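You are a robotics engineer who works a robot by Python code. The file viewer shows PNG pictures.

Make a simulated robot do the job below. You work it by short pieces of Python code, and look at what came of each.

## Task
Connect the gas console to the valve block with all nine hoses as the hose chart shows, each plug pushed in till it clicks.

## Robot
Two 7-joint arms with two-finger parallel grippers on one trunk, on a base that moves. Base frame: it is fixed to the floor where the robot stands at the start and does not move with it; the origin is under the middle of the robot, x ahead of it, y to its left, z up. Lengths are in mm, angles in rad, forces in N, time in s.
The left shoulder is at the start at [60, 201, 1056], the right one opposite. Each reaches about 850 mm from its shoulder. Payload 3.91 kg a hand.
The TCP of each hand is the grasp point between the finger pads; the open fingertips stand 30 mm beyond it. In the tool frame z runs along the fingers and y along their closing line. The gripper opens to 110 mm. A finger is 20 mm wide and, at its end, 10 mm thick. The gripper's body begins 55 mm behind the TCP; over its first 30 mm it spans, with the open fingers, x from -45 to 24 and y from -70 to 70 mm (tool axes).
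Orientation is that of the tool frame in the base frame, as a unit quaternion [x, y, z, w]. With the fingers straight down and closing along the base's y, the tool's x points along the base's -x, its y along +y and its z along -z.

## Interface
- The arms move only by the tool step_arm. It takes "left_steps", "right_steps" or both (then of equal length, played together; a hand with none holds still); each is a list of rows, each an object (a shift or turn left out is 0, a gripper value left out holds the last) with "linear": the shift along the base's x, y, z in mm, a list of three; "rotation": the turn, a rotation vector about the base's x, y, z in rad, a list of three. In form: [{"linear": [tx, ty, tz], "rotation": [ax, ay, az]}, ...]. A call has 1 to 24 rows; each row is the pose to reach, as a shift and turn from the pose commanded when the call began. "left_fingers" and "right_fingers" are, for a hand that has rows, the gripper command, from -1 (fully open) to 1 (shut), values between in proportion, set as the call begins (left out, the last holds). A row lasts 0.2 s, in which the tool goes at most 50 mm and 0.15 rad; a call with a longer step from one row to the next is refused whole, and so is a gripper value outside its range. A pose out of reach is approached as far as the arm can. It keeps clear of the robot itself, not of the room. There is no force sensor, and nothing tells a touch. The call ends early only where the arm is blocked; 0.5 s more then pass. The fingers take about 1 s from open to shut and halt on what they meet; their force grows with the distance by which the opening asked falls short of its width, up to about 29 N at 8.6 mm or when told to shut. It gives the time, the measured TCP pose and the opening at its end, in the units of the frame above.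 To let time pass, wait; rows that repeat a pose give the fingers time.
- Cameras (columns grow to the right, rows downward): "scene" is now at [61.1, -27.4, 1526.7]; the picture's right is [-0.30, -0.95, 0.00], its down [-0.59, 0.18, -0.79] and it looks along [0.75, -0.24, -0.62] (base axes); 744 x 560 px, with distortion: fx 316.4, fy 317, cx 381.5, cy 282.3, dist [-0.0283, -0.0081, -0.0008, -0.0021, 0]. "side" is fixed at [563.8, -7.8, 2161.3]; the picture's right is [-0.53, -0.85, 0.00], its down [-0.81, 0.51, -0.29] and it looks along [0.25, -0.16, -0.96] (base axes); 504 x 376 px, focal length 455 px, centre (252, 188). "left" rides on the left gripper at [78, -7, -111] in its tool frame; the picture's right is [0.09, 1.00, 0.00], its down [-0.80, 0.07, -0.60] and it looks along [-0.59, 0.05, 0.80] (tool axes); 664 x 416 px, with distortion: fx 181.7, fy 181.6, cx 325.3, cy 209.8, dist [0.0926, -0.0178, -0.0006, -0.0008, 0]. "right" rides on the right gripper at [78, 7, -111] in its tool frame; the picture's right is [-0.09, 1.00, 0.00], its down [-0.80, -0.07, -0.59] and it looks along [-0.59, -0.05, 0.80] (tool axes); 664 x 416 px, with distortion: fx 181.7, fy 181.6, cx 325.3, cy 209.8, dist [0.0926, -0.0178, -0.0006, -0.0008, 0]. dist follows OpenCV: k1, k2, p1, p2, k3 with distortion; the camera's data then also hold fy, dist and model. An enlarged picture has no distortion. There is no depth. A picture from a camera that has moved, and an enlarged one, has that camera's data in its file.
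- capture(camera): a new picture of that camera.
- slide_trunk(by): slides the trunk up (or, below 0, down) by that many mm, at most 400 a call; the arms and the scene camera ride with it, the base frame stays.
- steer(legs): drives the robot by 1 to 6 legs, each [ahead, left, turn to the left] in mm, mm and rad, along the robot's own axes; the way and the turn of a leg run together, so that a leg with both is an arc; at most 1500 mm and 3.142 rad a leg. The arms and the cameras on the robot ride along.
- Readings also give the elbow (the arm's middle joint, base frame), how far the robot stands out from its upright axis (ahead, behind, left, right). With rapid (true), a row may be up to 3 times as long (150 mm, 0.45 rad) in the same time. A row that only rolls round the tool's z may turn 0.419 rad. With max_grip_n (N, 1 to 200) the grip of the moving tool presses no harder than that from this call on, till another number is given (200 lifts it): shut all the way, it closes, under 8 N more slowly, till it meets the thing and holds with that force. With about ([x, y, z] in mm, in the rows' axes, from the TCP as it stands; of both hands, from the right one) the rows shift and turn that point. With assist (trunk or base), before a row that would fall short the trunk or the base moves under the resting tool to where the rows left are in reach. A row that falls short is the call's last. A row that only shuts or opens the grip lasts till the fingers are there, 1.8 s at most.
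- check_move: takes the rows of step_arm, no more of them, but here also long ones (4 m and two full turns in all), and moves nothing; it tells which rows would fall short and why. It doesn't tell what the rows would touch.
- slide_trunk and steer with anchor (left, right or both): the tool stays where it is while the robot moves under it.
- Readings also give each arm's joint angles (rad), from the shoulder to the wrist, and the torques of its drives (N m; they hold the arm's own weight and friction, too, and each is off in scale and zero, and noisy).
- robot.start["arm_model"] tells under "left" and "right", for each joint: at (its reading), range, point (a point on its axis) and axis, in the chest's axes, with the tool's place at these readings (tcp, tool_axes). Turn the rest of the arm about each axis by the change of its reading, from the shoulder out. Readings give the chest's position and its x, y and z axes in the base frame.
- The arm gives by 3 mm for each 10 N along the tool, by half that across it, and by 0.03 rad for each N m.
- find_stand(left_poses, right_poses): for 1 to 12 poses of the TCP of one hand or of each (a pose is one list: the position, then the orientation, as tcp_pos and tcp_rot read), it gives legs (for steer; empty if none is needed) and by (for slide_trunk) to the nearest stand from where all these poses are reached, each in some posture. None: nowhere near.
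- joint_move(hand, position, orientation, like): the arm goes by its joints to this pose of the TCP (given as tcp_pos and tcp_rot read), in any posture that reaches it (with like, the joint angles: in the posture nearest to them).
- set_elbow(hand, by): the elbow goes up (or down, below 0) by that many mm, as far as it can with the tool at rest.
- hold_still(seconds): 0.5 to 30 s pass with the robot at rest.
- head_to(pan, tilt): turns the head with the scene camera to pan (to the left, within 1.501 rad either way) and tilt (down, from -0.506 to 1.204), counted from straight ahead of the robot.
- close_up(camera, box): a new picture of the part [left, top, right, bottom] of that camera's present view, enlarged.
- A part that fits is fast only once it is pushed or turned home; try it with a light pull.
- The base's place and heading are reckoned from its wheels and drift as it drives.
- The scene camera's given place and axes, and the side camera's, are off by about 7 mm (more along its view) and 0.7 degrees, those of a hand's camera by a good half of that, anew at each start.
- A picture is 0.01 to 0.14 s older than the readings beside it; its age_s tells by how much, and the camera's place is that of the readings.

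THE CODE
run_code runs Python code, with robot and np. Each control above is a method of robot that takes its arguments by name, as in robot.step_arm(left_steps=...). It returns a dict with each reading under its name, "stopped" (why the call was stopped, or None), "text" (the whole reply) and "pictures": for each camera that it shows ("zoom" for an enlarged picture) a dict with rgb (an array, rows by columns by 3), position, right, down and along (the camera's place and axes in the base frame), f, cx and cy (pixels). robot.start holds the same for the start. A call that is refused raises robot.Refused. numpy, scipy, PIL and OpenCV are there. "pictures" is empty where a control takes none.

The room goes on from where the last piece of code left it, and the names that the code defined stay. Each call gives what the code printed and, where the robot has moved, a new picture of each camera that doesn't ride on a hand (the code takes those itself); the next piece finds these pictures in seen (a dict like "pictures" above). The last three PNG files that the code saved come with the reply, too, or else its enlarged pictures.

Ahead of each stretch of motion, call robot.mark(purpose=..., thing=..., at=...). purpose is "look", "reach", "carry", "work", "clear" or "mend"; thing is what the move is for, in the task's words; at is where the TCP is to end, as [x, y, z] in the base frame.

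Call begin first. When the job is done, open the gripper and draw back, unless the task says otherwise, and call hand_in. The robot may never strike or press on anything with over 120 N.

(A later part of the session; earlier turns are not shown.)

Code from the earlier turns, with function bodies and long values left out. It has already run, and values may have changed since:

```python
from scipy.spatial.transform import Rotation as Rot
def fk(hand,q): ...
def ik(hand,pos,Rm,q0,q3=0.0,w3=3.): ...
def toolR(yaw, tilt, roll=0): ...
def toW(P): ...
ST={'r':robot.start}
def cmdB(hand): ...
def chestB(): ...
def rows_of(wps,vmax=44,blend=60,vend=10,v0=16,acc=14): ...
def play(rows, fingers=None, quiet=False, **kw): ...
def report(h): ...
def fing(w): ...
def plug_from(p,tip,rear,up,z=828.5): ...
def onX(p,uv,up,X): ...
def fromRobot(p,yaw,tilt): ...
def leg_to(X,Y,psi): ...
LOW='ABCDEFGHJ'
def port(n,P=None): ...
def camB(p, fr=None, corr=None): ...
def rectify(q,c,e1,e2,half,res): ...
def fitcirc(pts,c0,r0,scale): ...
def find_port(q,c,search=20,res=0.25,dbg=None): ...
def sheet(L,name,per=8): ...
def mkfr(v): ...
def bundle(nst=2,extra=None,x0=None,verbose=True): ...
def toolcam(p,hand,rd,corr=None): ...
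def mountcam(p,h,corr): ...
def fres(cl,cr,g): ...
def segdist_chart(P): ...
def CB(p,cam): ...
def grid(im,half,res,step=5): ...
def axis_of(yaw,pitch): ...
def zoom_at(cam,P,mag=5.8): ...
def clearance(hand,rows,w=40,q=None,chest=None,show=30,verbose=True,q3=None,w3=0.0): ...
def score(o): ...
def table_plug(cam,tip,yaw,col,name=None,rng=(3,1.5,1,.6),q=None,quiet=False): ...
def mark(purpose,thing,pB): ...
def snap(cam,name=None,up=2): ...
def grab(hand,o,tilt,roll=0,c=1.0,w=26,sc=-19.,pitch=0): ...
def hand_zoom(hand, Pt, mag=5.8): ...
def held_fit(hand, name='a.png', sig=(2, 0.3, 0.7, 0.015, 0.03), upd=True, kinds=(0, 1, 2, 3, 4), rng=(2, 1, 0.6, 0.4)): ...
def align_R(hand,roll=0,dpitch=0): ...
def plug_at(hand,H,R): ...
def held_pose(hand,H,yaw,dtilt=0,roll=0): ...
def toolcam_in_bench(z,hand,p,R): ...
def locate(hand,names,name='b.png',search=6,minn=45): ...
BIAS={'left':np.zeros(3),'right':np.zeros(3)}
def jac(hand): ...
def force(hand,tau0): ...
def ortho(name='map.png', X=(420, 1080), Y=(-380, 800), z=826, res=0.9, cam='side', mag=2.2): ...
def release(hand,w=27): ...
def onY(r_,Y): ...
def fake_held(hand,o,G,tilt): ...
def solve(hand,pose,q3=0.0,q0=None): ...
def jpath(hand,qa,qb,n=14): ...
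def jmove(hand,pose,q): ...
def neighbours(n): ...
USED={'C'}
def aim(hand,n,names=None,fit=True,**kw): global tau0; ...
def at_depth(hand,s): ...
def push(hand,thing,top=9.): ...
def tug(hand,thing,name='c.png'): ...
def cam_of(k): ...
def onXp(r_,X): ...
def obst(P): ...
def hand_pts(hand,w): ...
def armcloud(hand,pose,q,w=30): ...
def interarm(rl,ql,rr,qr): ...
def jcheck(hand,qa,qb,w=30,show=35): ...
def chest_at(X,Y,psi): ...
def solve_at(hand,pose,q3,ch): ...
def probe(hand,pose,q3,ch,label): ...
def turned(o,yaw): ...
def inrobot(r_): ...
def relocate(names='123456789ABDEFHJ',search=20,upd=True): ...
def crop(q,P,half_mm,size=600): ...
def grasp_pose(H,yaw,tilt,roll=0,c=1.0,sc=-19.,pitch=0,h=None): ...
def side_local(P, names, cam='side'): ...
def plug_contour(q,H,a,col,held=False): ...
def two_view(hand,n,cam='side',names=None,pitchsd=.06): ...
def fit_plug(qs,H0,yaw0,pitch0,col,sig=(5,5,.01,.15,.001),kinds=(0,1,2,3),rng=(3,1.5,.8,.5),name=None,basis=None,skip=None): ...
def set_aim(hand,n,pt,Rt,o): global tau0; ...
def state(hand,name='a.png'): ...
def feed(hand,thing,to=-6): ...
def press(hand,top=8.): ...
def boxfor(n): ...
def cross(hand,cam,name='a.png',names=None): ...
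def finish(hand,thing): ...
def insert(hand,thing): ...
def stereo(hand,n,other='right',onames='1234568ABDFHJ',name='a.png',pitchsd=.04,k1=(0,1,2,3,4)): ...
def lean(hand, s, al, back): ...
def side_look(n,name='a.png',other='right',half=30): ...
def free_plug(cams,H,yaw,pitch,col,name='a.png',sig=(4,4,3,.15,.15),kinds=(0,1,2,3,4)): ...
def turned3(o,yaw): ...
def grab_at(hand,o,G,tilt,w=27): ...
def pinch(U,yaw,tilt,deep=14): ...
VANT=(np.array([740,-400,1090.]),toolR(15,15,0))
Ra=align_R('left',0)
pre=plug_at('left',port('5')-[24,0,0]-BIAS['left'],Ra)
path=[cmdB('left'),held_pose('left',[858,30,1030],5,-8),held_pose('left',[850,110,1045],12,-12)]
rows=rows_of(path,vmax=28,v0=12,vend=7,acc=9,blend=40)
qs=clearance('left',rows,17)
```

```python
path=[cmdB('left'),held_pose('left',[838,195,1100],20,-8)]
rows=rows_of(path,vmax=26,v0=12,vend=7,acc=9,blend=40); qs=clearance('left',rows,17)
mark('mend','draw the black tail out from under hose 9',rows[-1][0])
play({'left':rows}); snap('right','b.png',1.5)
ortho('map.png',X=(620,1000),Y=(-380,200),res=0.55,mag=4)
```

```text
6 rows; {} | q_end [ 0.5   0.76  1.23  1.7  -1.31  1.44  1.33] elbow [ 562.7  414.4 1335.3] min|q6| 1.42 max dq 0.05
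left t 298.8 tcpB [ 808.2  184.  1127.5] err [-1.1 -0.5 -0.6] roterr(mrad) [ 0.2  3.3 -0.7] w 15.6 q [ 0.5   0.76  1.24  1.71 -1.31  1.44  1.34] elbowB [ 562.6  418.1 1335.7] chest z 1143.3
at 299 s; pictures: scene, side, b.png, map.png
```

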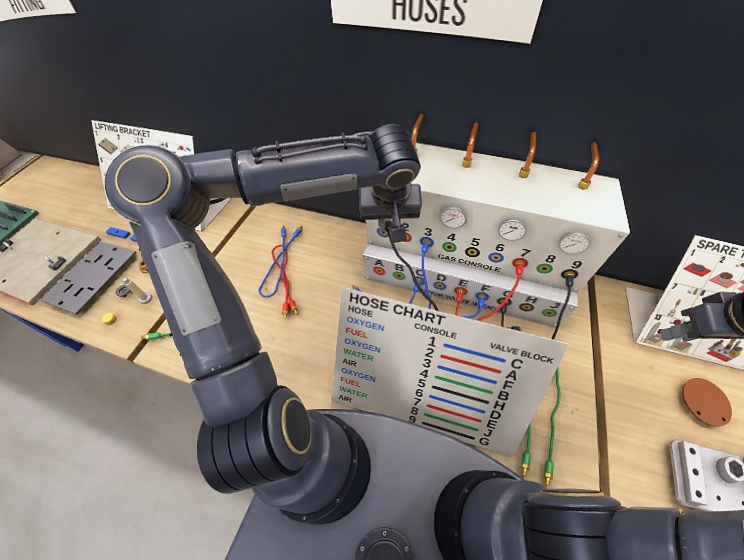

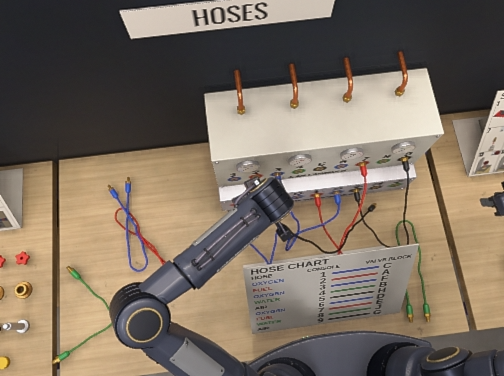

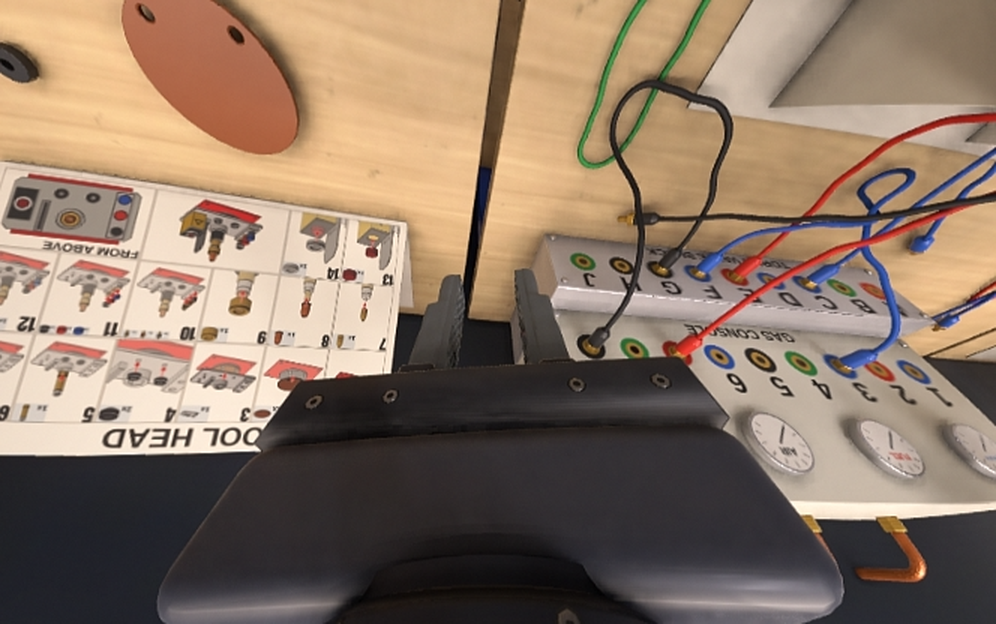

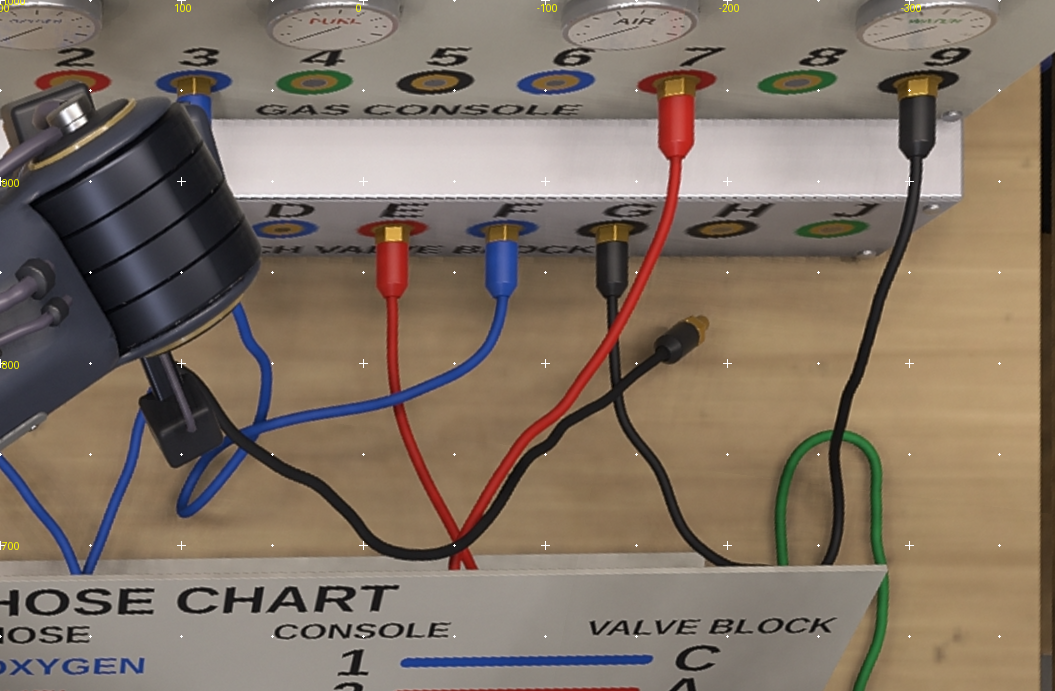

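```python
a0=axis_of(np.radians(-45),np.radians(-35))
oH=free_plug(['side'],np.array([826,-189,824.])-14*a0,-45,-35,'black',name='a.png',sig=(4,4,.5,.2,.2))
oH2=free_plug(['side','right'],oH['H'],oH['yaw'],oH['pitch'],'black',name='b.png',sig=(4,4,2,.2,.2))
```

```text
['side'] H [ 816.8 -178.3  831.8] tip [ 823.5 -187.   823.1] yaw -52.4 pitch -38.4 [{0: (15, 0.07), 1: (3, 0.02), 2: (19, 0.01), 3: (13, -0.0), 4: (4, 0.33)}]
['side', 'right'] H [ 817.7 -179.2  834.2] tip [ 824.4 -187.8  825.4] yaw -52.0 pitch -38.7 [{0: (14, 0.15), 1: (6, 0.08), 3: (0, 1.02), 4: (0, 0.89)}, {0: (11, 0.04), 1: (13, 0.03), 2: (18, -0.01), 3: (11, 0.03), 4: (5, 0.1)}]
at 299 s; pictures: a.png, b.png
```

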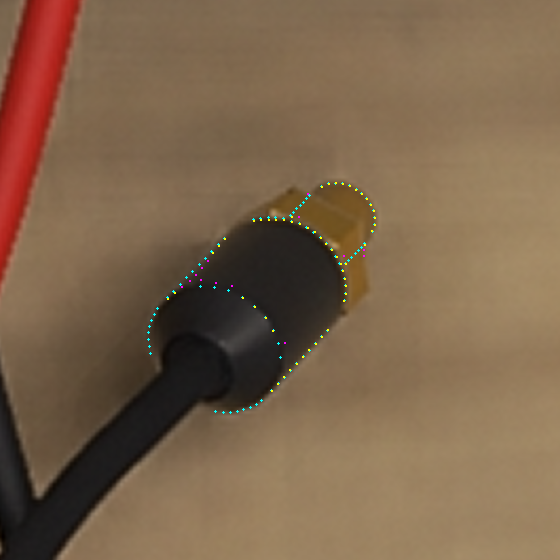

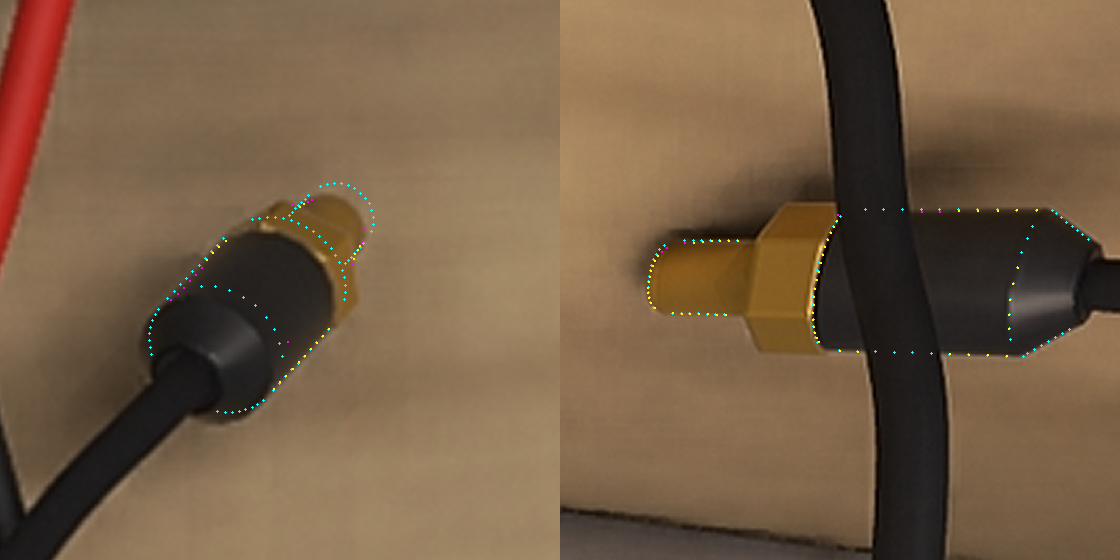

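```python
oT=dict(oH); oT['H']=np.array([816.5,-178.3,832.5])
def minclear(hand,pose,w,q):
    c,Rc=chestB(); HP=hand_pts(hand,w); p,R=pose; q,e=ik(hand,Rc.T@(p-c),Rc.T@R,q,q[2],w3=0); pts=fk(hand,q)[2]@Rc.T+c
    parts={k:(p+v@R.T,0) for k,v in HP.items()}; parts['fore']=(pts[3]+np.linspace(0,1,24)[:,None]*(p-205*R[:,2]-pts[3]),47); parts['upper']=(pts[1]+np.linspace(0,1,10)[:,None]*(pts[3]-pts[1]),65)
    L=[(round(float(d.min()-rad)),k+'-'+o) for k,(P,rad) in parts.items() for o,d in obst(P).items() if not(k=='fing' and o=='table')]
    return sorted(L)[:3],q
qR=np.array(ST['r']['right_joint angles'])
for yaw in (-52,-42):
  for tilt in (26,32,38):
    for roll in (8,16,24):
        o=turned3(oT,yaw); G=grasp_pose(o['H'],yaw,tilt,roll,sc=-20,pitch=oT['pitch'],h=9)
        q=clearance('right',rows_of([cmdB('right'),G]),27,verbose=False)[-1]
        print(yaw,tilt,roll,'d',G[1][:,2].round(2).tolist(),minclear('right',G,27,q)[0])
for tilt in (26,32,38):
    for roll in (0,10,20):
        o=turned3(oT,-45); G=grasp_pose(o['H'],-45,tilt,10,sc=-20,pitch=oT['pitch'],h=9); fake_held('right',o,G,tilt)
        for s in (24,0):
            P=plug_at('right',port('H')-[s,0,0],align_R('right',roll)); q=clearance('right',rows_of([cmdB('right'),P]),16,verbose=False)[-1]
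            print('H',tilt,roll,s,minclear('right',P,16,q)[0],end=' ')
        print()
```

```text
-52 26 8 d [-0.03, 0.24, -0.97] [(-11, 'body-valve'), (17, 'wrist-9'), (19, 'fing-G')]
-52 26 16 d [0.08, 0.31, -0.95] [(-4, 'body-valve'), (22, 'fing-G'), (27, 'fing-valve')]
-52 26 24 d [0.19, 0.36, -0.92] [(5, 'body-valve'), (23, 'fing-G'), (27, 'fing-valve')]
-52 32 8 d [0.03, 0.16, -0.99] [(-7, 'body-valve'), (19, 'fing-G'), (25, 'body-7')]
-52 32 16 d [0.13, 0.22, -0.97] [(0, 'body-valve'), (21, 'fing-G'), (26, 'fing-valve')]
-52 32 24 d [0.23, 0.26, -0.94] [(9, 'body-valve'), (23, 'fing-G'), (26, 'fing-valve')]
-52 38 8 d [0.08, 0.07, -0.99] [(-4, 'body-valve'), (18, 'fing-G'), (25, 'body-7')]
-52 38 16 d [0.18, 0.12, -0.98] [(4, 'body-valve'), (21, 'fing-G'), (26, 'fing-valve')]
-52 38 24 d [0.27, 0.17, -0.95] [(13, 'body-valve'), (23, 'fing-G'), (26, 'fing-valve')]
-42 26 8 d [-0.07, 0.23, -0.97] [(-11, 'body-valve'), (11, 'wrist-9'), (18, 'fing-G')]
-42 26 16 d [0.02, 0.31, -0.95] [(-6, 'body-valve'), (20, 'fing-G'), (20, 'wrist-9')]
-42 26 24 d [0.12, 0.38, -0.92] [(1, 'body-valve'), (21, 'fing-G'), (28, 'fing-valve')]
-42 32 8 d [-0.0, 0.16, -0.99] [(-7, 'body-valve'), (17, 'fing-G'), (25, 'body-7')]
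-42 32 16 d [0.09, 0.24, -0.97] [(-2, 'body-valve'), (20, 'fing-G'), (27, 'fing-valve')]
-42 32 24 d [0.18, 0.3, -0.94] [(5, 'body-valve'), (22, 'fing-G'), (27, 'fing-valve')]
-42 38 8 d [0.07, 0.08, -0.99] [(-3, 'body-valve'), (17, 'fing-G'), (24, 'body-7')]
-42 38 16 d [0.15, 0.15, -0.98] [(3, 'body-valve'), (19, 'fing-G'), (26, 'fing-valve')]
-42 38 24 d [0.24, 0.22, -0.95] [(10, 'body-valve'), (22, 'fing-G'), (26, 'fing-valve')]
H 26 0 24 [(4, 'fore-chart'), (31, 'fing-G'), (33, 'fing-valve')] H 26 0 0 [(9, 'fing-valve'), (24, 'fore-chart'), (31, 'fing-G')] 
H 26 10 24 [(15, 'fore-chart'), (31, 'fing-G'), (33, 'fing-valve')] H 26 10 0 [(9, 'fing-valve'), (29, 'body-9'), (30, 'fing-G')] 
H 26 20 24 [(32, 'fing-G'), (33, 'fing-valve'), (36, 'fore-chart')] H 26 20 0 [(9, 'fing-valve'), (28, 'body-9'), (29, 'body-valve')] 
H 32 0 24 [(-16, 'fore-chart'), (31, 'fing-G'), (31, 'fing-valve')] H 32 0 0 [(4, 'fore-chart'), (7, 'fing-valve'), (31, 'fing-G')] 
H 32 10 24 [(-1, 'fore-chart'), (31, 'fing-valve'), (32, 'fing-G')] H 32 10 0 [(7, 'fing-valve'), (17, 'fore-chart'), (30, 'fing-G')] 
H 32 20 24 [(22, 'fore-chart'), (31, 'fing-valve'), (32, 'fing-G')] H 32 20 0 [(7, 'fing-valve'), (29, 'fing-G'), (34, 'fore-chart')] 
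H 38 0 24 [(-30, 'fore-chart'), (30, 'fing-valve'), (31, 'fing-G')] H 38 0 0 [(-13, 'fore-chart'), (6, 'fing-valve'), (31, 'fing-G')] 
H 38 10 24 [(-10, 'fore-chart'), (30, 'fing-valve'), (31, 'fing-G')] H 38 10 0 [(5, 'fore-chart'), (6, 'fing-valve'), (30, 'fing-G')] 
H 38 20 24 [(13, 'fore-chart'), (30, 'fing-valve'), (31, 'fing-G')] H 38 20 0 [(6, 'fing-valve'), (21, 'fore-chart'), (29, 'fing-G')]
at 299 s; pictures: none, as the robot has not moved
```

```python
TH,RO,YW=30,31,-50
o=turned3(oT,YW); G=grasp_pose(o['H'],YW,TH,RO,sc=-20,pitch=oT['pitch'],h=9); preG=(G[0]-38*G[1][:,2],G[1])
print(G[0],G[1].round(2).tolist(),'cam',G[0]+G[1]@[78,7,-111])
path=[cmdB('right'),(np.array([785,-230,1085.]),toolR(-25,3,4)),(np.array([795,-175,1030.]),toolR(-35,0,8)),(np.array([792,-172,940.]),Rot.from_rotvec(0.5*(Rot.from_matrix(G[1]@toolR(-35,0,8).T).as_rotvec())).as_matrix()@toolR(-35,0,8)),preG]
rr=rows_of(path,blend=40,vmax=38); qr=clearance('right',rr,28); print(qr[::3].round(2)); qg=clearance('right',[G],28,q=qr[-1])
interarm([cmdB('left')],np.array([ST['r']['left_joint angles']]),rr,qr)
fake_held('right',o,G,TH); P=plug_at('right',port('H')-[24,0,0],align_R('right',18)); P2=(P[0]+[24,0,0],P[1])
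r4=rows_of([G,(G[0]+[-4,0,22],G[1]),P,P2],blend=20); q4=clearance('right',r4,16,q=qg[-1]); print(q4.round(2))
```

```text
[ 800.  -175.2  866.9] [[-0.41, 0.86, 0.3], [0.89, 0.31, 0.34], [0.2, 0.4, -0.89]] cam [ 741.1 -141.5  984.6]
16 rows; {'fing-G': (28, 13)} | q_end [ 0.62  0.82  0.48  1.88 -0.87  0.31  1.61] elbow [ 559.8 -391.4 1310.2] min|q6| 0.31 max dq 0.21
[[ 1.2  0.4  1.   1.7 -0.6  1.  -0.3]
 [ 0.9  0.4  0.9  1.7 -0.7  1.1  0.3]
 [ 0.6  0.5  0.8  1.7 -0.8  1.1  0.8]
 [ 0.5  0.7  0.7  1.7 -0.8  0.9  1.3]
 [ 0.6  0.8  0.5  1.8 -0.9  0.5  1.5]
 [ 0.6  0.8  0.5  1.9 -0.9  0.3  1.6]]
1 rows; {'fing-valve': (26, 0), 'fing-table': (8, 0), 'fing-G': (24, 0), 'body-valve': (16, 0)} | q_end [ 0.53  0.92  0.38  1.83 -0.91  0.24  1.66] elbow [ 589.  -376.3 1289.7] min|q6| 0.24 max dq 0.00
arms apart min 241 at 9
12 rows; {'fing-valve': (8, 11), 'fing-table': (26, 0), 'fing-G': (21, 1), 'body-valve': (24, 0), 'fore-chart': (17, 9)} | q_end [ 0.03  0.82 -0.26  1.89 -1.2  -0.25  1.08] elbow [ 606.2 -263.1 1356.4] min|q6| 0.06 max dq 0.16
[[ 0.6  0.9  0.4  1.9 -0.9  0.3  1.7]
 [ 0.5  0.8  0.4  1.9 -0.9  0.3  1.6]
 [ 0.5  0.8  0.4  1.9 -1.   0.2  1.6]
 [ 0.5  0.8  0.3  1.9 -1.1  0.2  1.6]
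 [ 0.4  0.8  0.3  1.9 -1.2  0.1  1.5]
 [ 0.3  0.8  0.2  1.9 -1.2  0.1  1.5]
 [ 0.2  0.8 -0.   1.9 -1.2 -0.1  1.4]
 [ 0.1  0.8 -0.1  1.9 -1.2 -0.2  1.3]
 [ 0.   0.8 -0.2  2.  -1.1 -0.2  1.1]
 [-0.   0.8 -0.3  2.  -1.1 -0.3  1. ]
 [ 0.   0.8 -0.3  1.9 -1.1 -0.3  1. ]
 [ 0.   0.8 -0.3  1.9 -1.2 -0.2  1.1]]
at 299 s; pictures: none, as the robot has not moved
```

```python
mark('reach','black hose second plug',G[0])
play({'right':rr},fingers={'right':fing(29)})
oH=free_plug(['right'],oT['H'],-52,-38.5,'black',name='a.png',sig=(4,4,1,.2,.2)); snap('right','b.png',1.5)
```

```text
right t 302.5 tcpB [ 789.  -187.6  900.1] err [ 0.4  0.5 -0.7] roterr(mrad) [-2.5  3.9 -2.9] w 29.5 q [ 0.61  0.81  0.46  1.89 -0.87  0.29  1.62] elbowB [ 559.7 -388.5 1314. ] chest z 1145.2
['right'] H [ 818.8 -179.5  833.8] tip [ 825.5 -188.1  825. ] yaw -51.9 pitch -39.1 [{0: (16, -0.0), 1: (2, -0.09), 2: (19, -0.0), 3: (13, -0.0), 4: (5, 0.12)}]
at 303 s; pictures: scene, side, a.png, b.png
```

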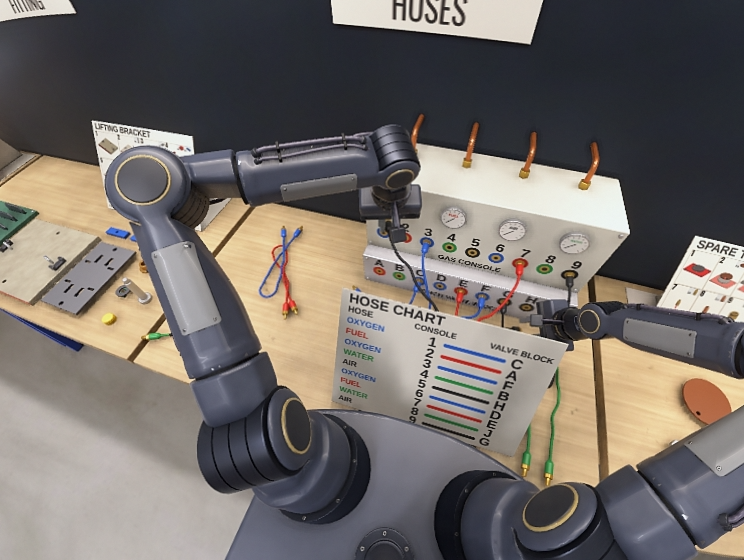

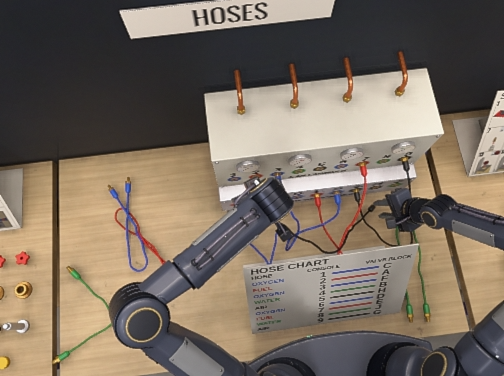

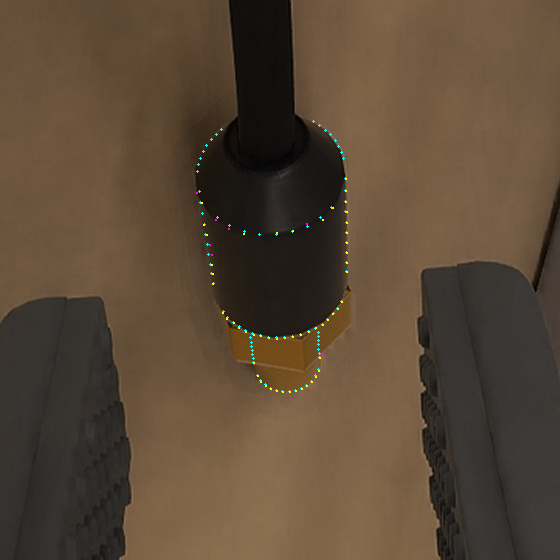

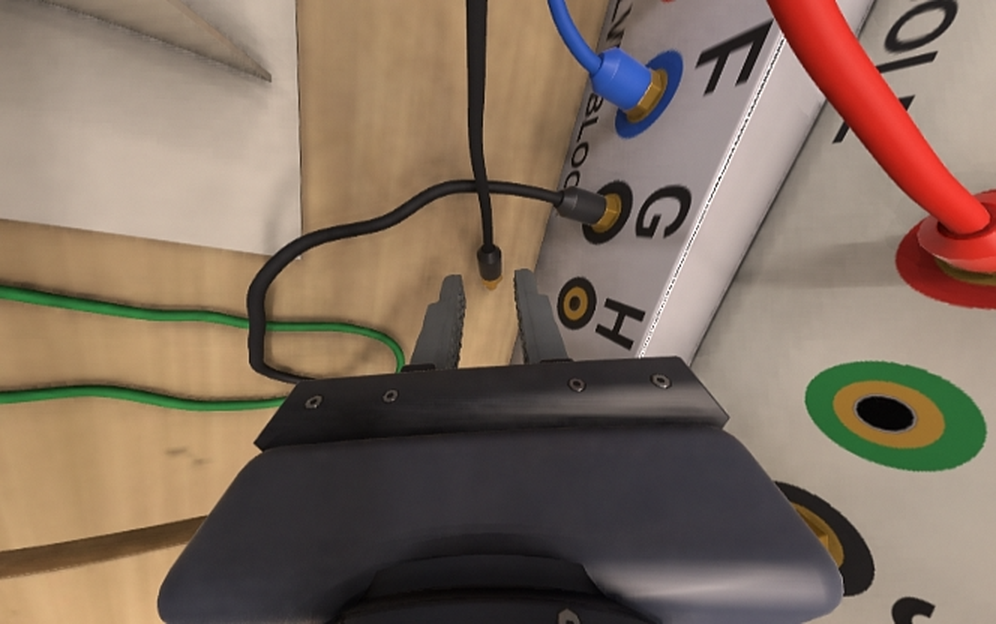

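```python
o=turned3(oH,-51); G=grasp_pose(o['H'],-51,TH,RO,sc=-20.5,pitch=oH['pitch'],h=9)
if grab_at('right',o,G,TH,w=29):
    held_fit('right','c.png',sig=(2,.3,.7,.015,.05))
    BIAS['right']=np.array([-2.1,0,0.2])
    P=plug_at('right',port('H')-[24,0,0]-BIAS['right'],align_R('right',18))
    r4=rows_of([G,(G[0]+[-4,0,22],G[1]),P],blend=20,vmax=36,vend=6); q4=clearance('right',r4,16)
    l4=rows_of([cmdB('left'),held_pose('left',[850,105,1050],0,-12)],vmax=20,vend=7); ql=clearance('left',l4,16); interarm(l4,ql,r4,q4)
    mark('carry','black hose to port H',P[0]); play({'right':r4,'left':l4})
    snap('right','b.png',1.5)
```

```text
down err [ 0.6  0.1 -0.5]
right t 304.4 tcpB [ 803.1 -176.3  867.9] err [ 1.2  0.1 -0.7] roterr(mrad) [ 1.6 -3.5 -4. ] w 15.4 q [ 0.54  0.91  0.38  1.83 -0.89  0.23  1.66] elbowB [ 588.8 -375.6 1292.6] chest z 1145.2
held: dH [-0.8 -0.1 -1.7] dtip [-0.8 -0.2 -1.8] yaw -0.7 pitch -0.4 [{0: (16, 0.01), 1: (0, 0.28), 2: (18, 0.06), 3: (13, -0.03), 4: (4, 0.33)}]
14 rows; {'fing-valve': (29, 8), 'fing-table': (28, 0), 'fing-G': (22, 1), 'body-valve': (23, 0), 'fore-chart': (19, 13)} | q_end [-0.01  0.81 -0.33  1.97 -1.07 -0.33  0.95] elbow [ 604.  -253.4 1364.8] min|q6| 0.01 max dq 0.13
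7 rows; {} | q_end [ 0.34  0.97  1.18  1.64 -1.37  1.39  1.12] elbow [ 621.   381.3 1293.4] min|q6| 1.39 max dq 0.04
arms apart min 240 at 7
right t 307.6 tcpB [ 806.2 -187.4  902.9] err [-0.6  0.1  1.5] roterr(mrad) [-0.3  0.8 -1.5] w 15.4 q [-0.06  0.81 -0.39  1.98 -1.09 -0.36  0.99] elbowB [ 601.2 -242.6 1366.6] chest z 1144.8
left t 307.6 tcpB [ 821.6  107.2 1079.6] err [ 0.1  2.3 -0.5] roterr(mrad) [ 1.7 -1.6 -3.7] w 15.6 q [ 0.35  0.96  1.19  1.65 -1.37  1.4   1.12] elbowB [ 619.7  382.2 1292.8] chest z 1144.8
at 308 s; pictures: scene, side, c.png, b.png
```

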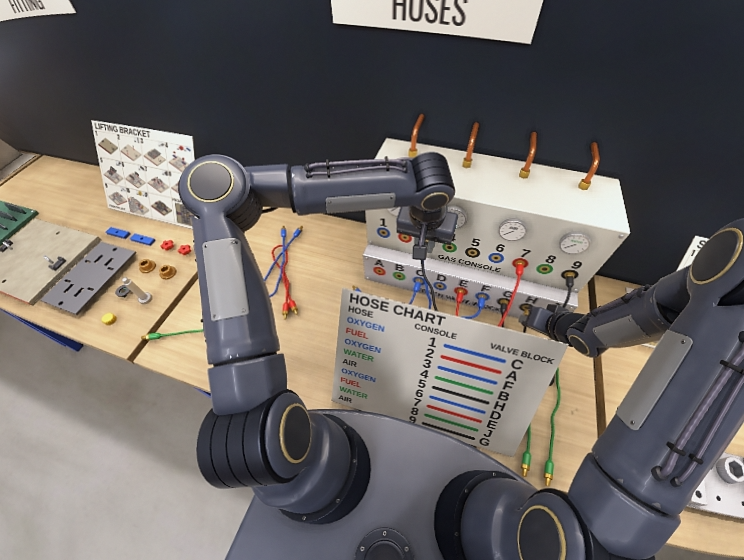

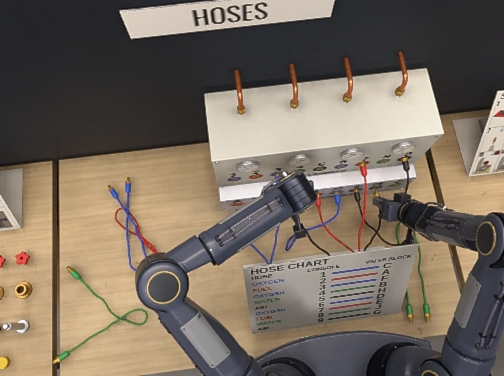

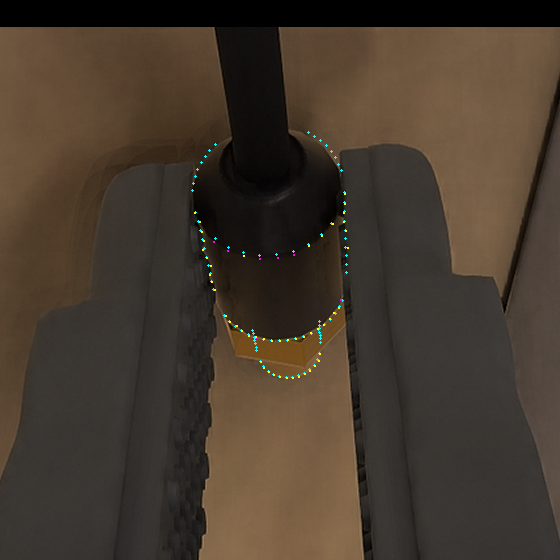

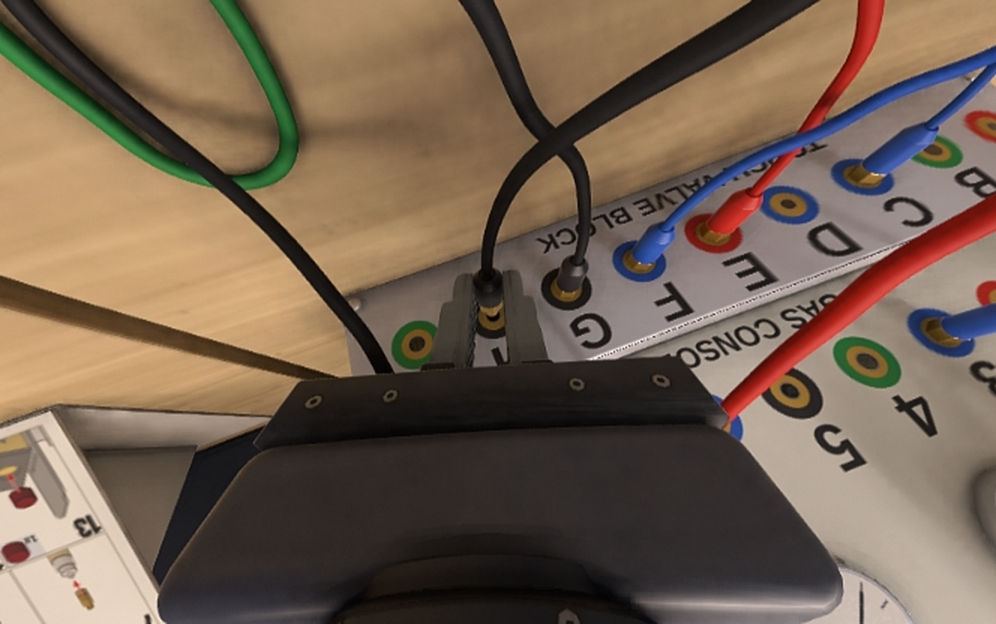

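```python
def neighbours(n):
    n=str(n); row=LOW if n in LOW else '123456789'; oth='123456789' if row==LOW else LOW; i=row.index(n)
    L=[row[j] for j in range(max(0,i-4),min(9,i+5)) if row[j] not in USED]
    L+=[oth[j] for j in range(max(0,i-4),min(9,i+5)) if oth[j] not in USED or (oth==LOW and abs(i-j)<=3)]
    L+=[row[j] for j in range(max(0,i-3),min(9,i+4)) if row[j] in USED]
    return L
held_fit('right','c.png',sig=(2,.3,.7,.015,.05))
pt,Rt=locate('right',neighbours('H'),search=10)
pt,Rt,o1,o2=two_view('right','H')
```

```text
held: dH [-2.8 -0.1 -0.8] dtip [-2.8 -0.4 -0.9] yaw -0.9 pitch -0.4 [{0: (13, -0.05), 1: (2, 0.15), 2: (17, 0.05), 3: (13, -0.01), 4: (3, 0.09)}]
locate [('D', 135, 0.2), ('H', 64, 1.8), ('J', 117, 0.4), ('4', 144, 0.3), ('5', 118, 0.5), ('E', 107, 0.3), ('F', 110, 0.4), ('G', 115, 0.6)] true-cmd [-2.2 -0.2  0.9 -3.2  1.9 -7.6] sd [0.2 0.1 0.1 0.6 1.6 1.3]
locate [('D', 135, 0.2), ('H', 64, 1.7), ('J', 117, 0.4), ('4', 144, 0.3), ('5', 116, 0.6), ('E', 105, 0.3), ('F', 110, 0.4), ('G', 115, 0.7)] true-cmd [-2.2 -0.2  0.9 -3.2  2.  -7.6] sd [0.2 0.1 0.1 0.6 1.6 1.3]
side local shift px [[0.0, 0.0], [0.0, 0.0], [-0.1, -0.0], [0.1, -0.1]]
hand only: tip [-11.5  -0.8   1.2] yaw -0.5 pitch -0.1 [{1: (0, 0.28), 2: (17, 0.03), 3: (13, -0.0), 4: (2, 0.1)}]
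two views: tip [-6.9 -0.4 -0.6] yaw -0.7 pitch 0.3 [{1: (0, 0.31), 2: (18, 0.01), 3: (13, -0.01), 4: (3, -0.0)}, {1: (12, 0.15), 2: (19, -0.01), 3: (12, 0.0), 4: (0, -1.59)}]
at 308 s; pictures: c.png, b.png, a.png
```

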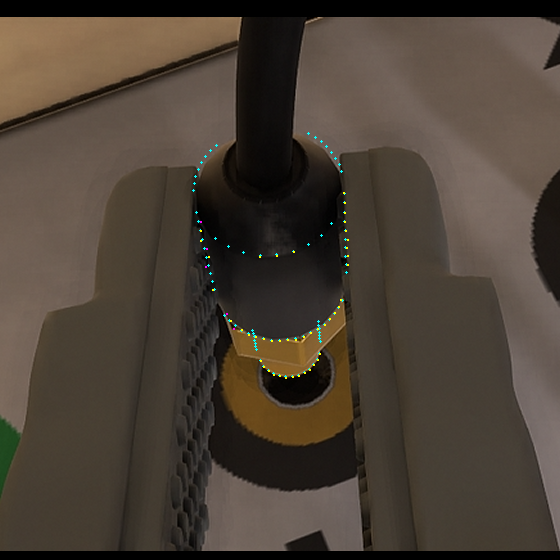

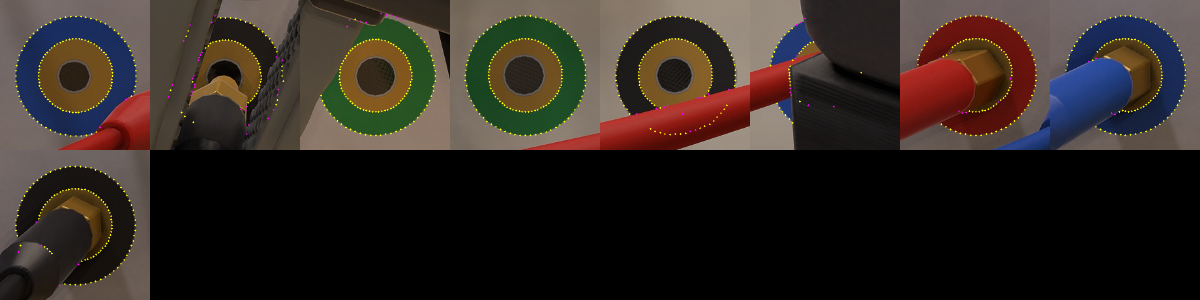

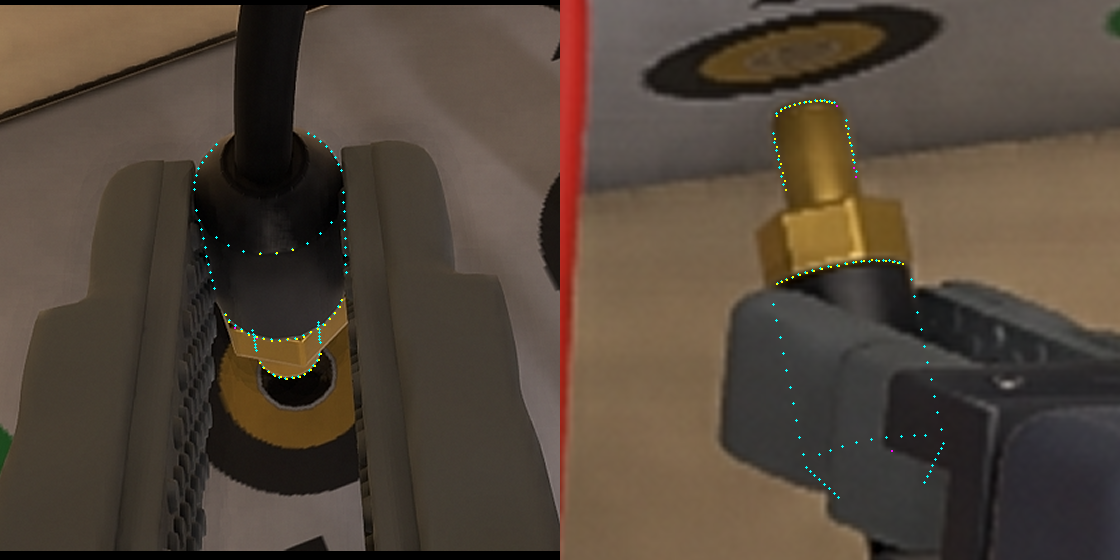

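```python
set_aim('right','H',pt,Rt,o2)
insert('right','black plug into port H')
```

```text
locate [('D', 134, 0.3), ('J', 106, 0.2), ('4', 133, 0.1), ('5', 110, 0.3), ('6', 51, 0.2), ('E', 108, 0.1), ('F', 111, 0.3), ('G', 111, 0.3)] true-cmd [-3.3 -0.2  0.7 -3.2 -2.3 -5.1] sd [0.2 0.1 0.1 0.6 1.4 1.2]
H-port [-6.6  0.1 -0.1] slip [0.5 0.  0. ] pitch 1.1 depth -6.73 [{2: (19, 0.02), 4: (2, -0.0)}] F [ 5.4  1.3 -2.9] lag 1.2
locate [('D', 126, 0.2), ('J', 106, 0.3), ('4', 128, 0.4), ('5', 99, 0.2), ('6', 63, 0.6), ('E', 111, 0.3), ('F', 112, 0.2), ('G', 111, 0.4)] true-cmd [-10.3  -0.3   0.9  -2.7   9.9  -2.4] sd [0.2 0.1 0.1 0.6 1.4 1.1]
H-port [ 0.7  0.1 -0.1] slip [0.8 0.  0. ] pitch 0.7 depth 0.45 [{2: (19, 0.01), 4: (1, 0.0)}] F [21.  -0.2 -6.5] lag 7.9
err [ 3.4  0.6 -0.7]
locate [('D', 133, 0.3), ('J', 102, 0.1), ('4', 119, 0.4), ('5', 94, 0.1), ('6', 56, 0.5), ('E', 104, 0.2), ('F', 110, 0.1), ('G', 111, 0.2)] true-cmd [ 1.  -0.2  0.7 -4.1 -1.9 -7.9] sd [0.2 0.1 0.1 0.6 1.5 1.1]
H-port [ 0.5  0.1 -0.1] slip [0.8 0.  0. ] pitch 1.4 depth 0.32 [{2: (18, 0.02), 4: (1, 0.0)}] F [-7.   0.9  3.5] lag -3.1
HOLDS
at 311 s; pictures: scene, side, a.png, b.png, c.png
```

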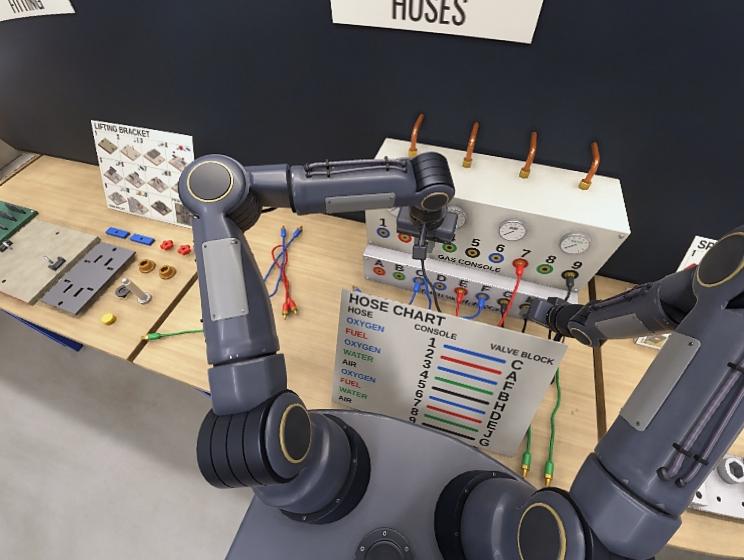

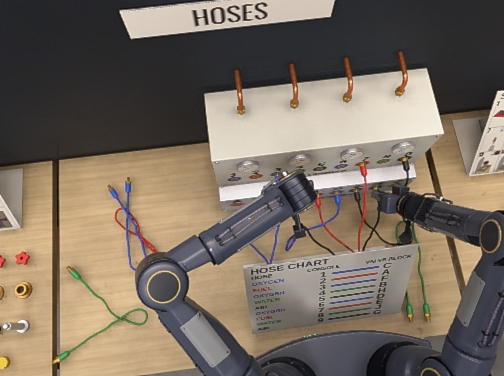

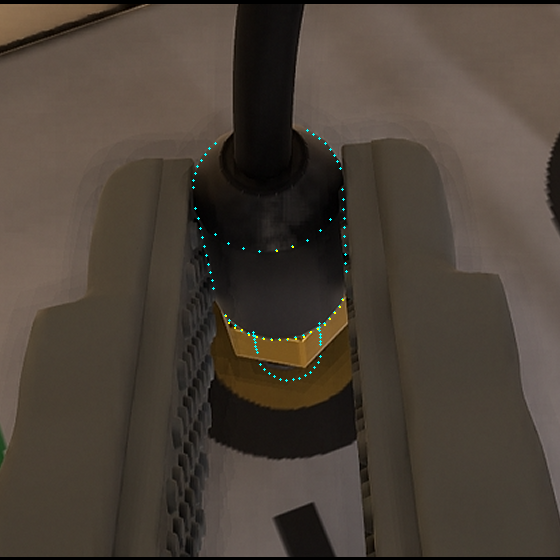

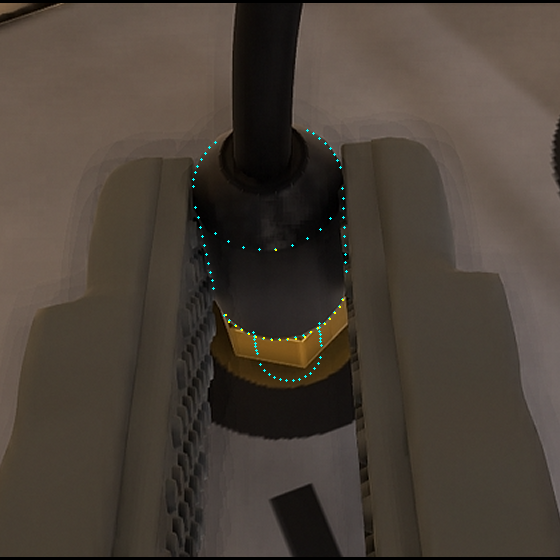

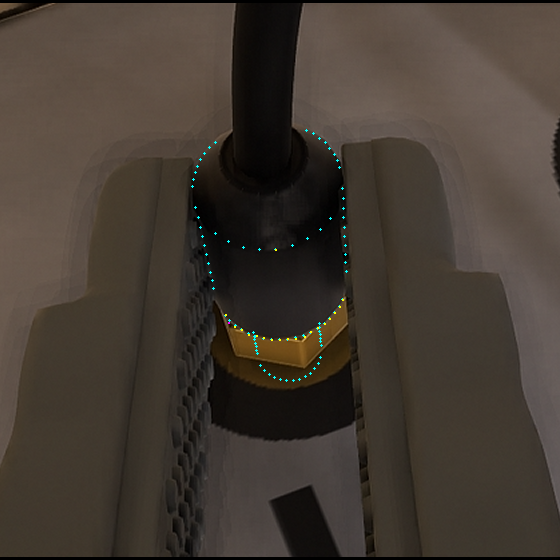

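```python
c=cmdB('right'); c=(c[0]+[2.5,0,0],c[1])
path=[c,(c[0]+[-6,-6,32],c[1]),(np.array([815,-190,985.]),toolR(0,15,10)),(np.array([810,-215,1065.]),toolR(0,10,5)),(np.array([770,-330,1090.]),toolR(8,13,0)),VANT]
rr=rows_of(path,blend=40); qr=clearance('right',rr,28); print(qr[::2].round(2))
Ra=align_R('left',0); pre=plug_at('left',port('5')-[24,0,0]-BIAS['left'],Ra)
rl=rows_of([cmdB('left'),held_pose('left',[858,30,1030],0,-6),pre],blend=30,vmax=32,vend=6); ql=clearance('left',rl,16); interarm(rl,ql,rr,qr)
```

```text
12 rows; {'fing-valve': (12, 0), 'fing-G': (28, 0), 'fing-H': (5, 0), 'body-9': (29, 0), 'cam-chart': (25, 3)} | q_end [-0.43  0.49 -1.25  1.7  -2.62 -0.93  1.9 ] elbow [ 505.7 -217.7 1447.3] min|q6| 0.27 max dq 0.46
[[ 0.   0.8 -0.3  1.9 -1.3 -0.3  1.2]
 [-0.4  0.8 -0.8  1.9 -2.  -0.5  2. ]
 [-0.7  0.8 -1.1  1.7 -2.4 -0.8  2.5]
 [-0.7  0.7 -1.3  1.7 -2.5 -0.9  2.4]
 [-0.6  0.6 -1.3  1.7 -2.6 -0.9  2.1]
 [-0.5  0.5 -1.3  1.7 -2.6 -0.9  1.9]]
6 rows; {} | q_end [ 0.07  1.18  1.    1.6  -1.72  1.28  1.44] elbow [ 672.9  290.9 1259. ] min|q6| 1.28 max dq 0.10
arms apart min 94 at 4
at 311 s; pictures: none, as the robot has not moved
```

```python
ortho('map.png',X=(420,1050),Y=(-750,-130),res=0.6,mag=4)
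ortho('a.png',X=(420,1050),Y=(-750,-130),res=0.6,mag=4,cam='scene')
```

```text
at 311 s; pictures: map.png, a.png
```

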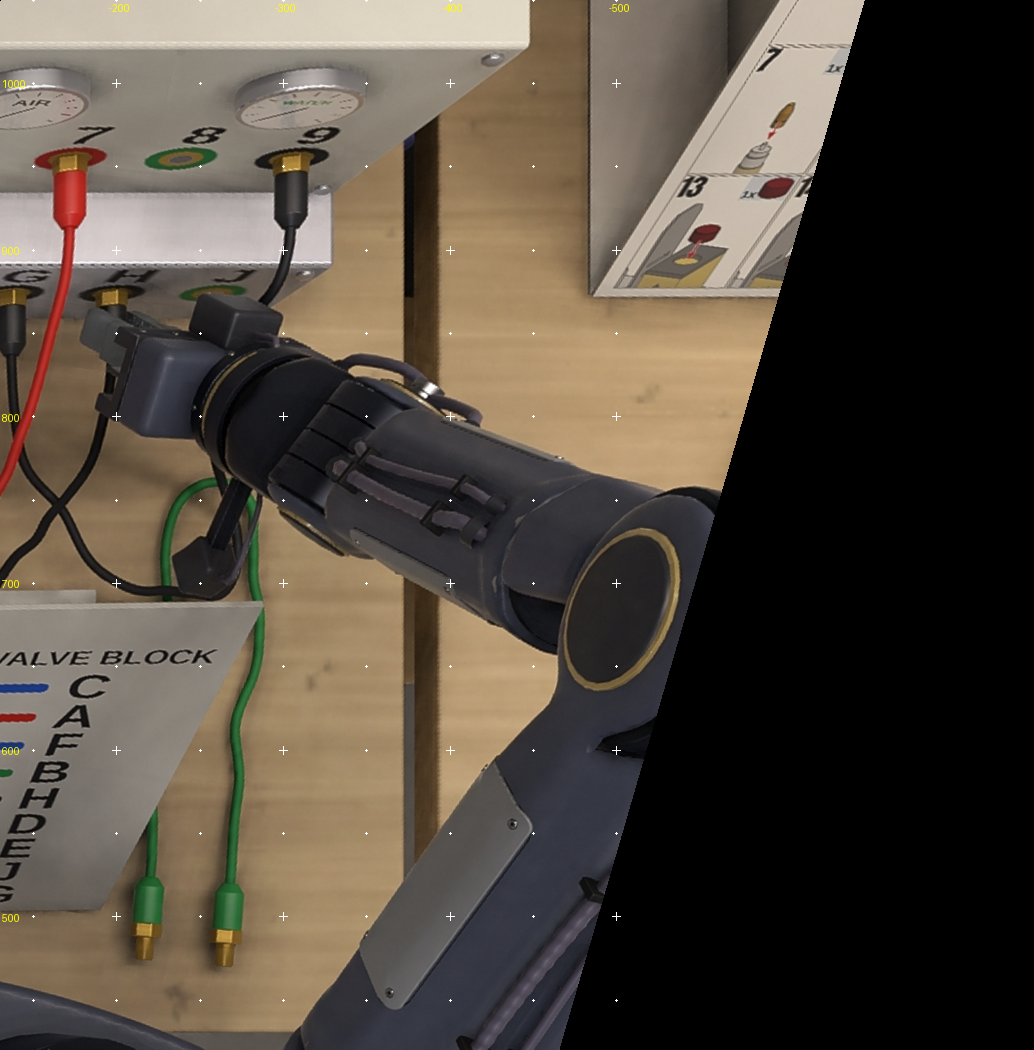

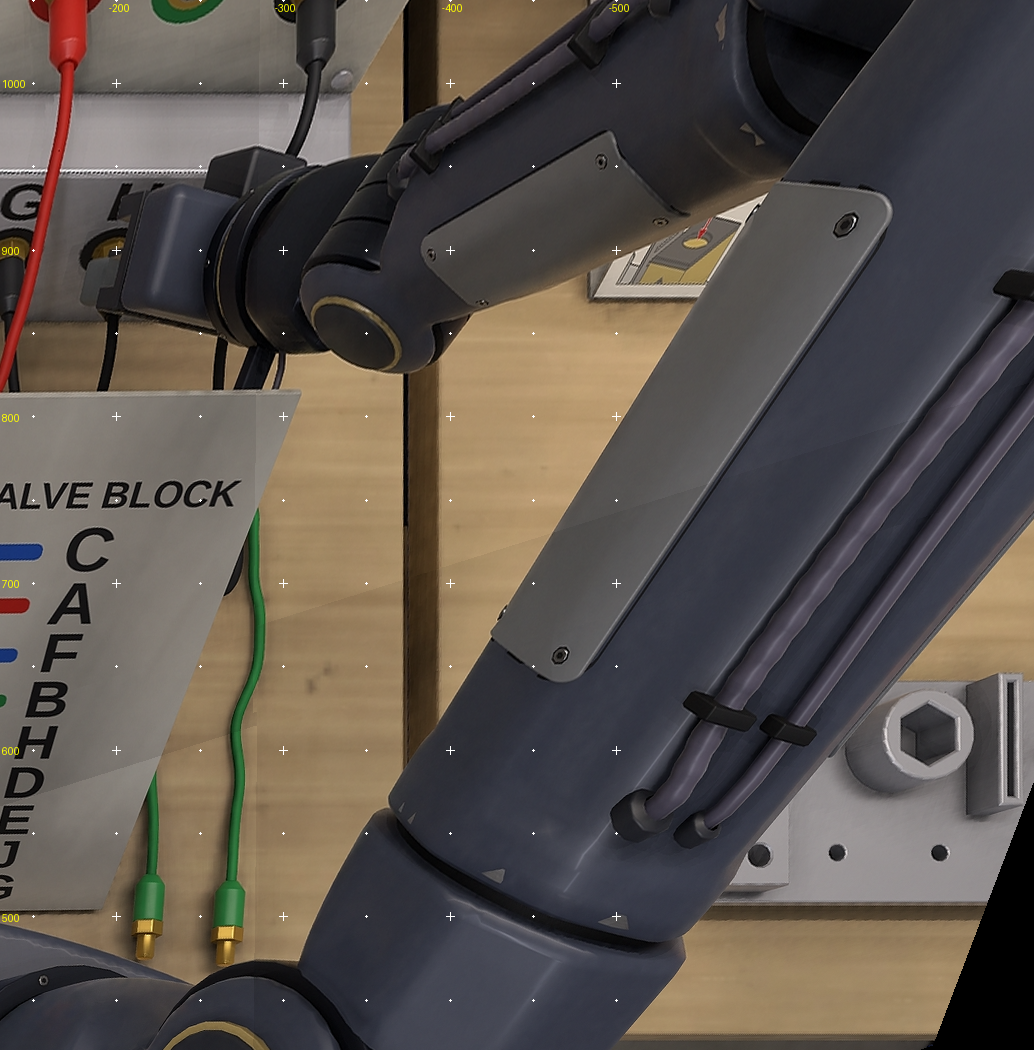

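```python
oG=table_plug('side',(471.9,-263.6),176,'green',name='a.png')
c=cmdB('right'); c=(c[0]+[2.5,0,0],c[1])
path=[c,(c[0]+[-5,-8,35],c[1]),(c[0]+[-5,-40,160],c[1]),(c[0]+[-25,-110,190],c[1])]
rr=rows_of(path,blend=40); qr=clearance('right',rr,28); print(qr[::2].round(2))
G=grasp_pose(oG['H'],oG['yaw'],30,-6,sc=-20.5); hi=(G[0]+[25,-35,130],G[1]); preG=(G[0]-42*G[1][:,2],G[1])
cc,Rcc=chestB()
for q3 in (0.3,0.7,1.1):
    q=np.array([1.2,0.3,q3,2.2,-0.5,1.2,-2.5])
    for i in range(4): q,e=ik('right',Rcc.T@(hi[0]-cc),Rcc.T@hi[1],q,q3,w3=20)
    print(q3,e,q.round(2)); qs=clearance('right',rows_of([hi,preG,G]),27,q=q)
```

```text
side green tip [ 470.5 -263.1  828.5] yaw 175.6 [{0: (20, 0.02), 1: (14, 0.07), 2: (19, 0.04), 3: (13, 0.07)}]
8 rows; {'fing-valve': (11, 0), 'fing-G': (28, 0), 'fing-9': (18, 3), 'fing-H': (5, 0), 'body-9': (28, 0), 'cam-chart': (29, 3)} | q_end [-0.37  0.39 -0.92  1.82 -2.33 -0.72  2.14] elbow [ 483.  -240.3 1453.2] min|q6| 0.27 max dq 0.32
[[ 0.   0.8 -0.3  1.9 -1.3 -0.3  1.2]
 [-0.2  0.6 -0.5  1.9 -1.9 -0.4  1.8]
 [-0.4  0.5 -0.8  1.9 -2.2 -0.6  2.1]
 [-0.4  0.4 -0.9  1.8 -2.3 -0.7  2.1]]
0.3 1.2700372493215284 [ 0.9  0.4  0.5  2.1 -0.6  1.2 -3. ]
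6 rows; {'fing-table': (1, 5), 'body-chart': (28, 5)} | q_end [ 0.79  0.8   0.29  2.18 -0.92  0.82 -2.69] elbow [ 533.  -419.2 1305.5] min|q6| 0.82 max dq 0.12
0.7 6.817614606617699e-13 [ 1.1  0.5  0.7  2.1 -0.7  1.2 -2.9]
6 rows; {'fing-table': (1, 5), 'body-chart': (28, 5)} | q_end [ 0.93  0.84  0.46  2.18 -1.03  0.92 -2.6 ] elbow [ 512.3 -444.2 1285.5] min|q6| 0.92 max dq 0.12
1.1 5.237441303873768e-12 [ 1.3  0.6  1.1  2.1 -0.8  1.4 -2.7]
6 rows; {'fing-table': (1, 5), 'body-chart': (28, 5)} | q_end [ 1.2   0.99  0.78  2.18 -1.22  1.18 -2.46] elbow [ 465.7 -487.4 1226.8] min|q6| 1.18 max dq 0.11
at 311 s; pictures: a.png
```

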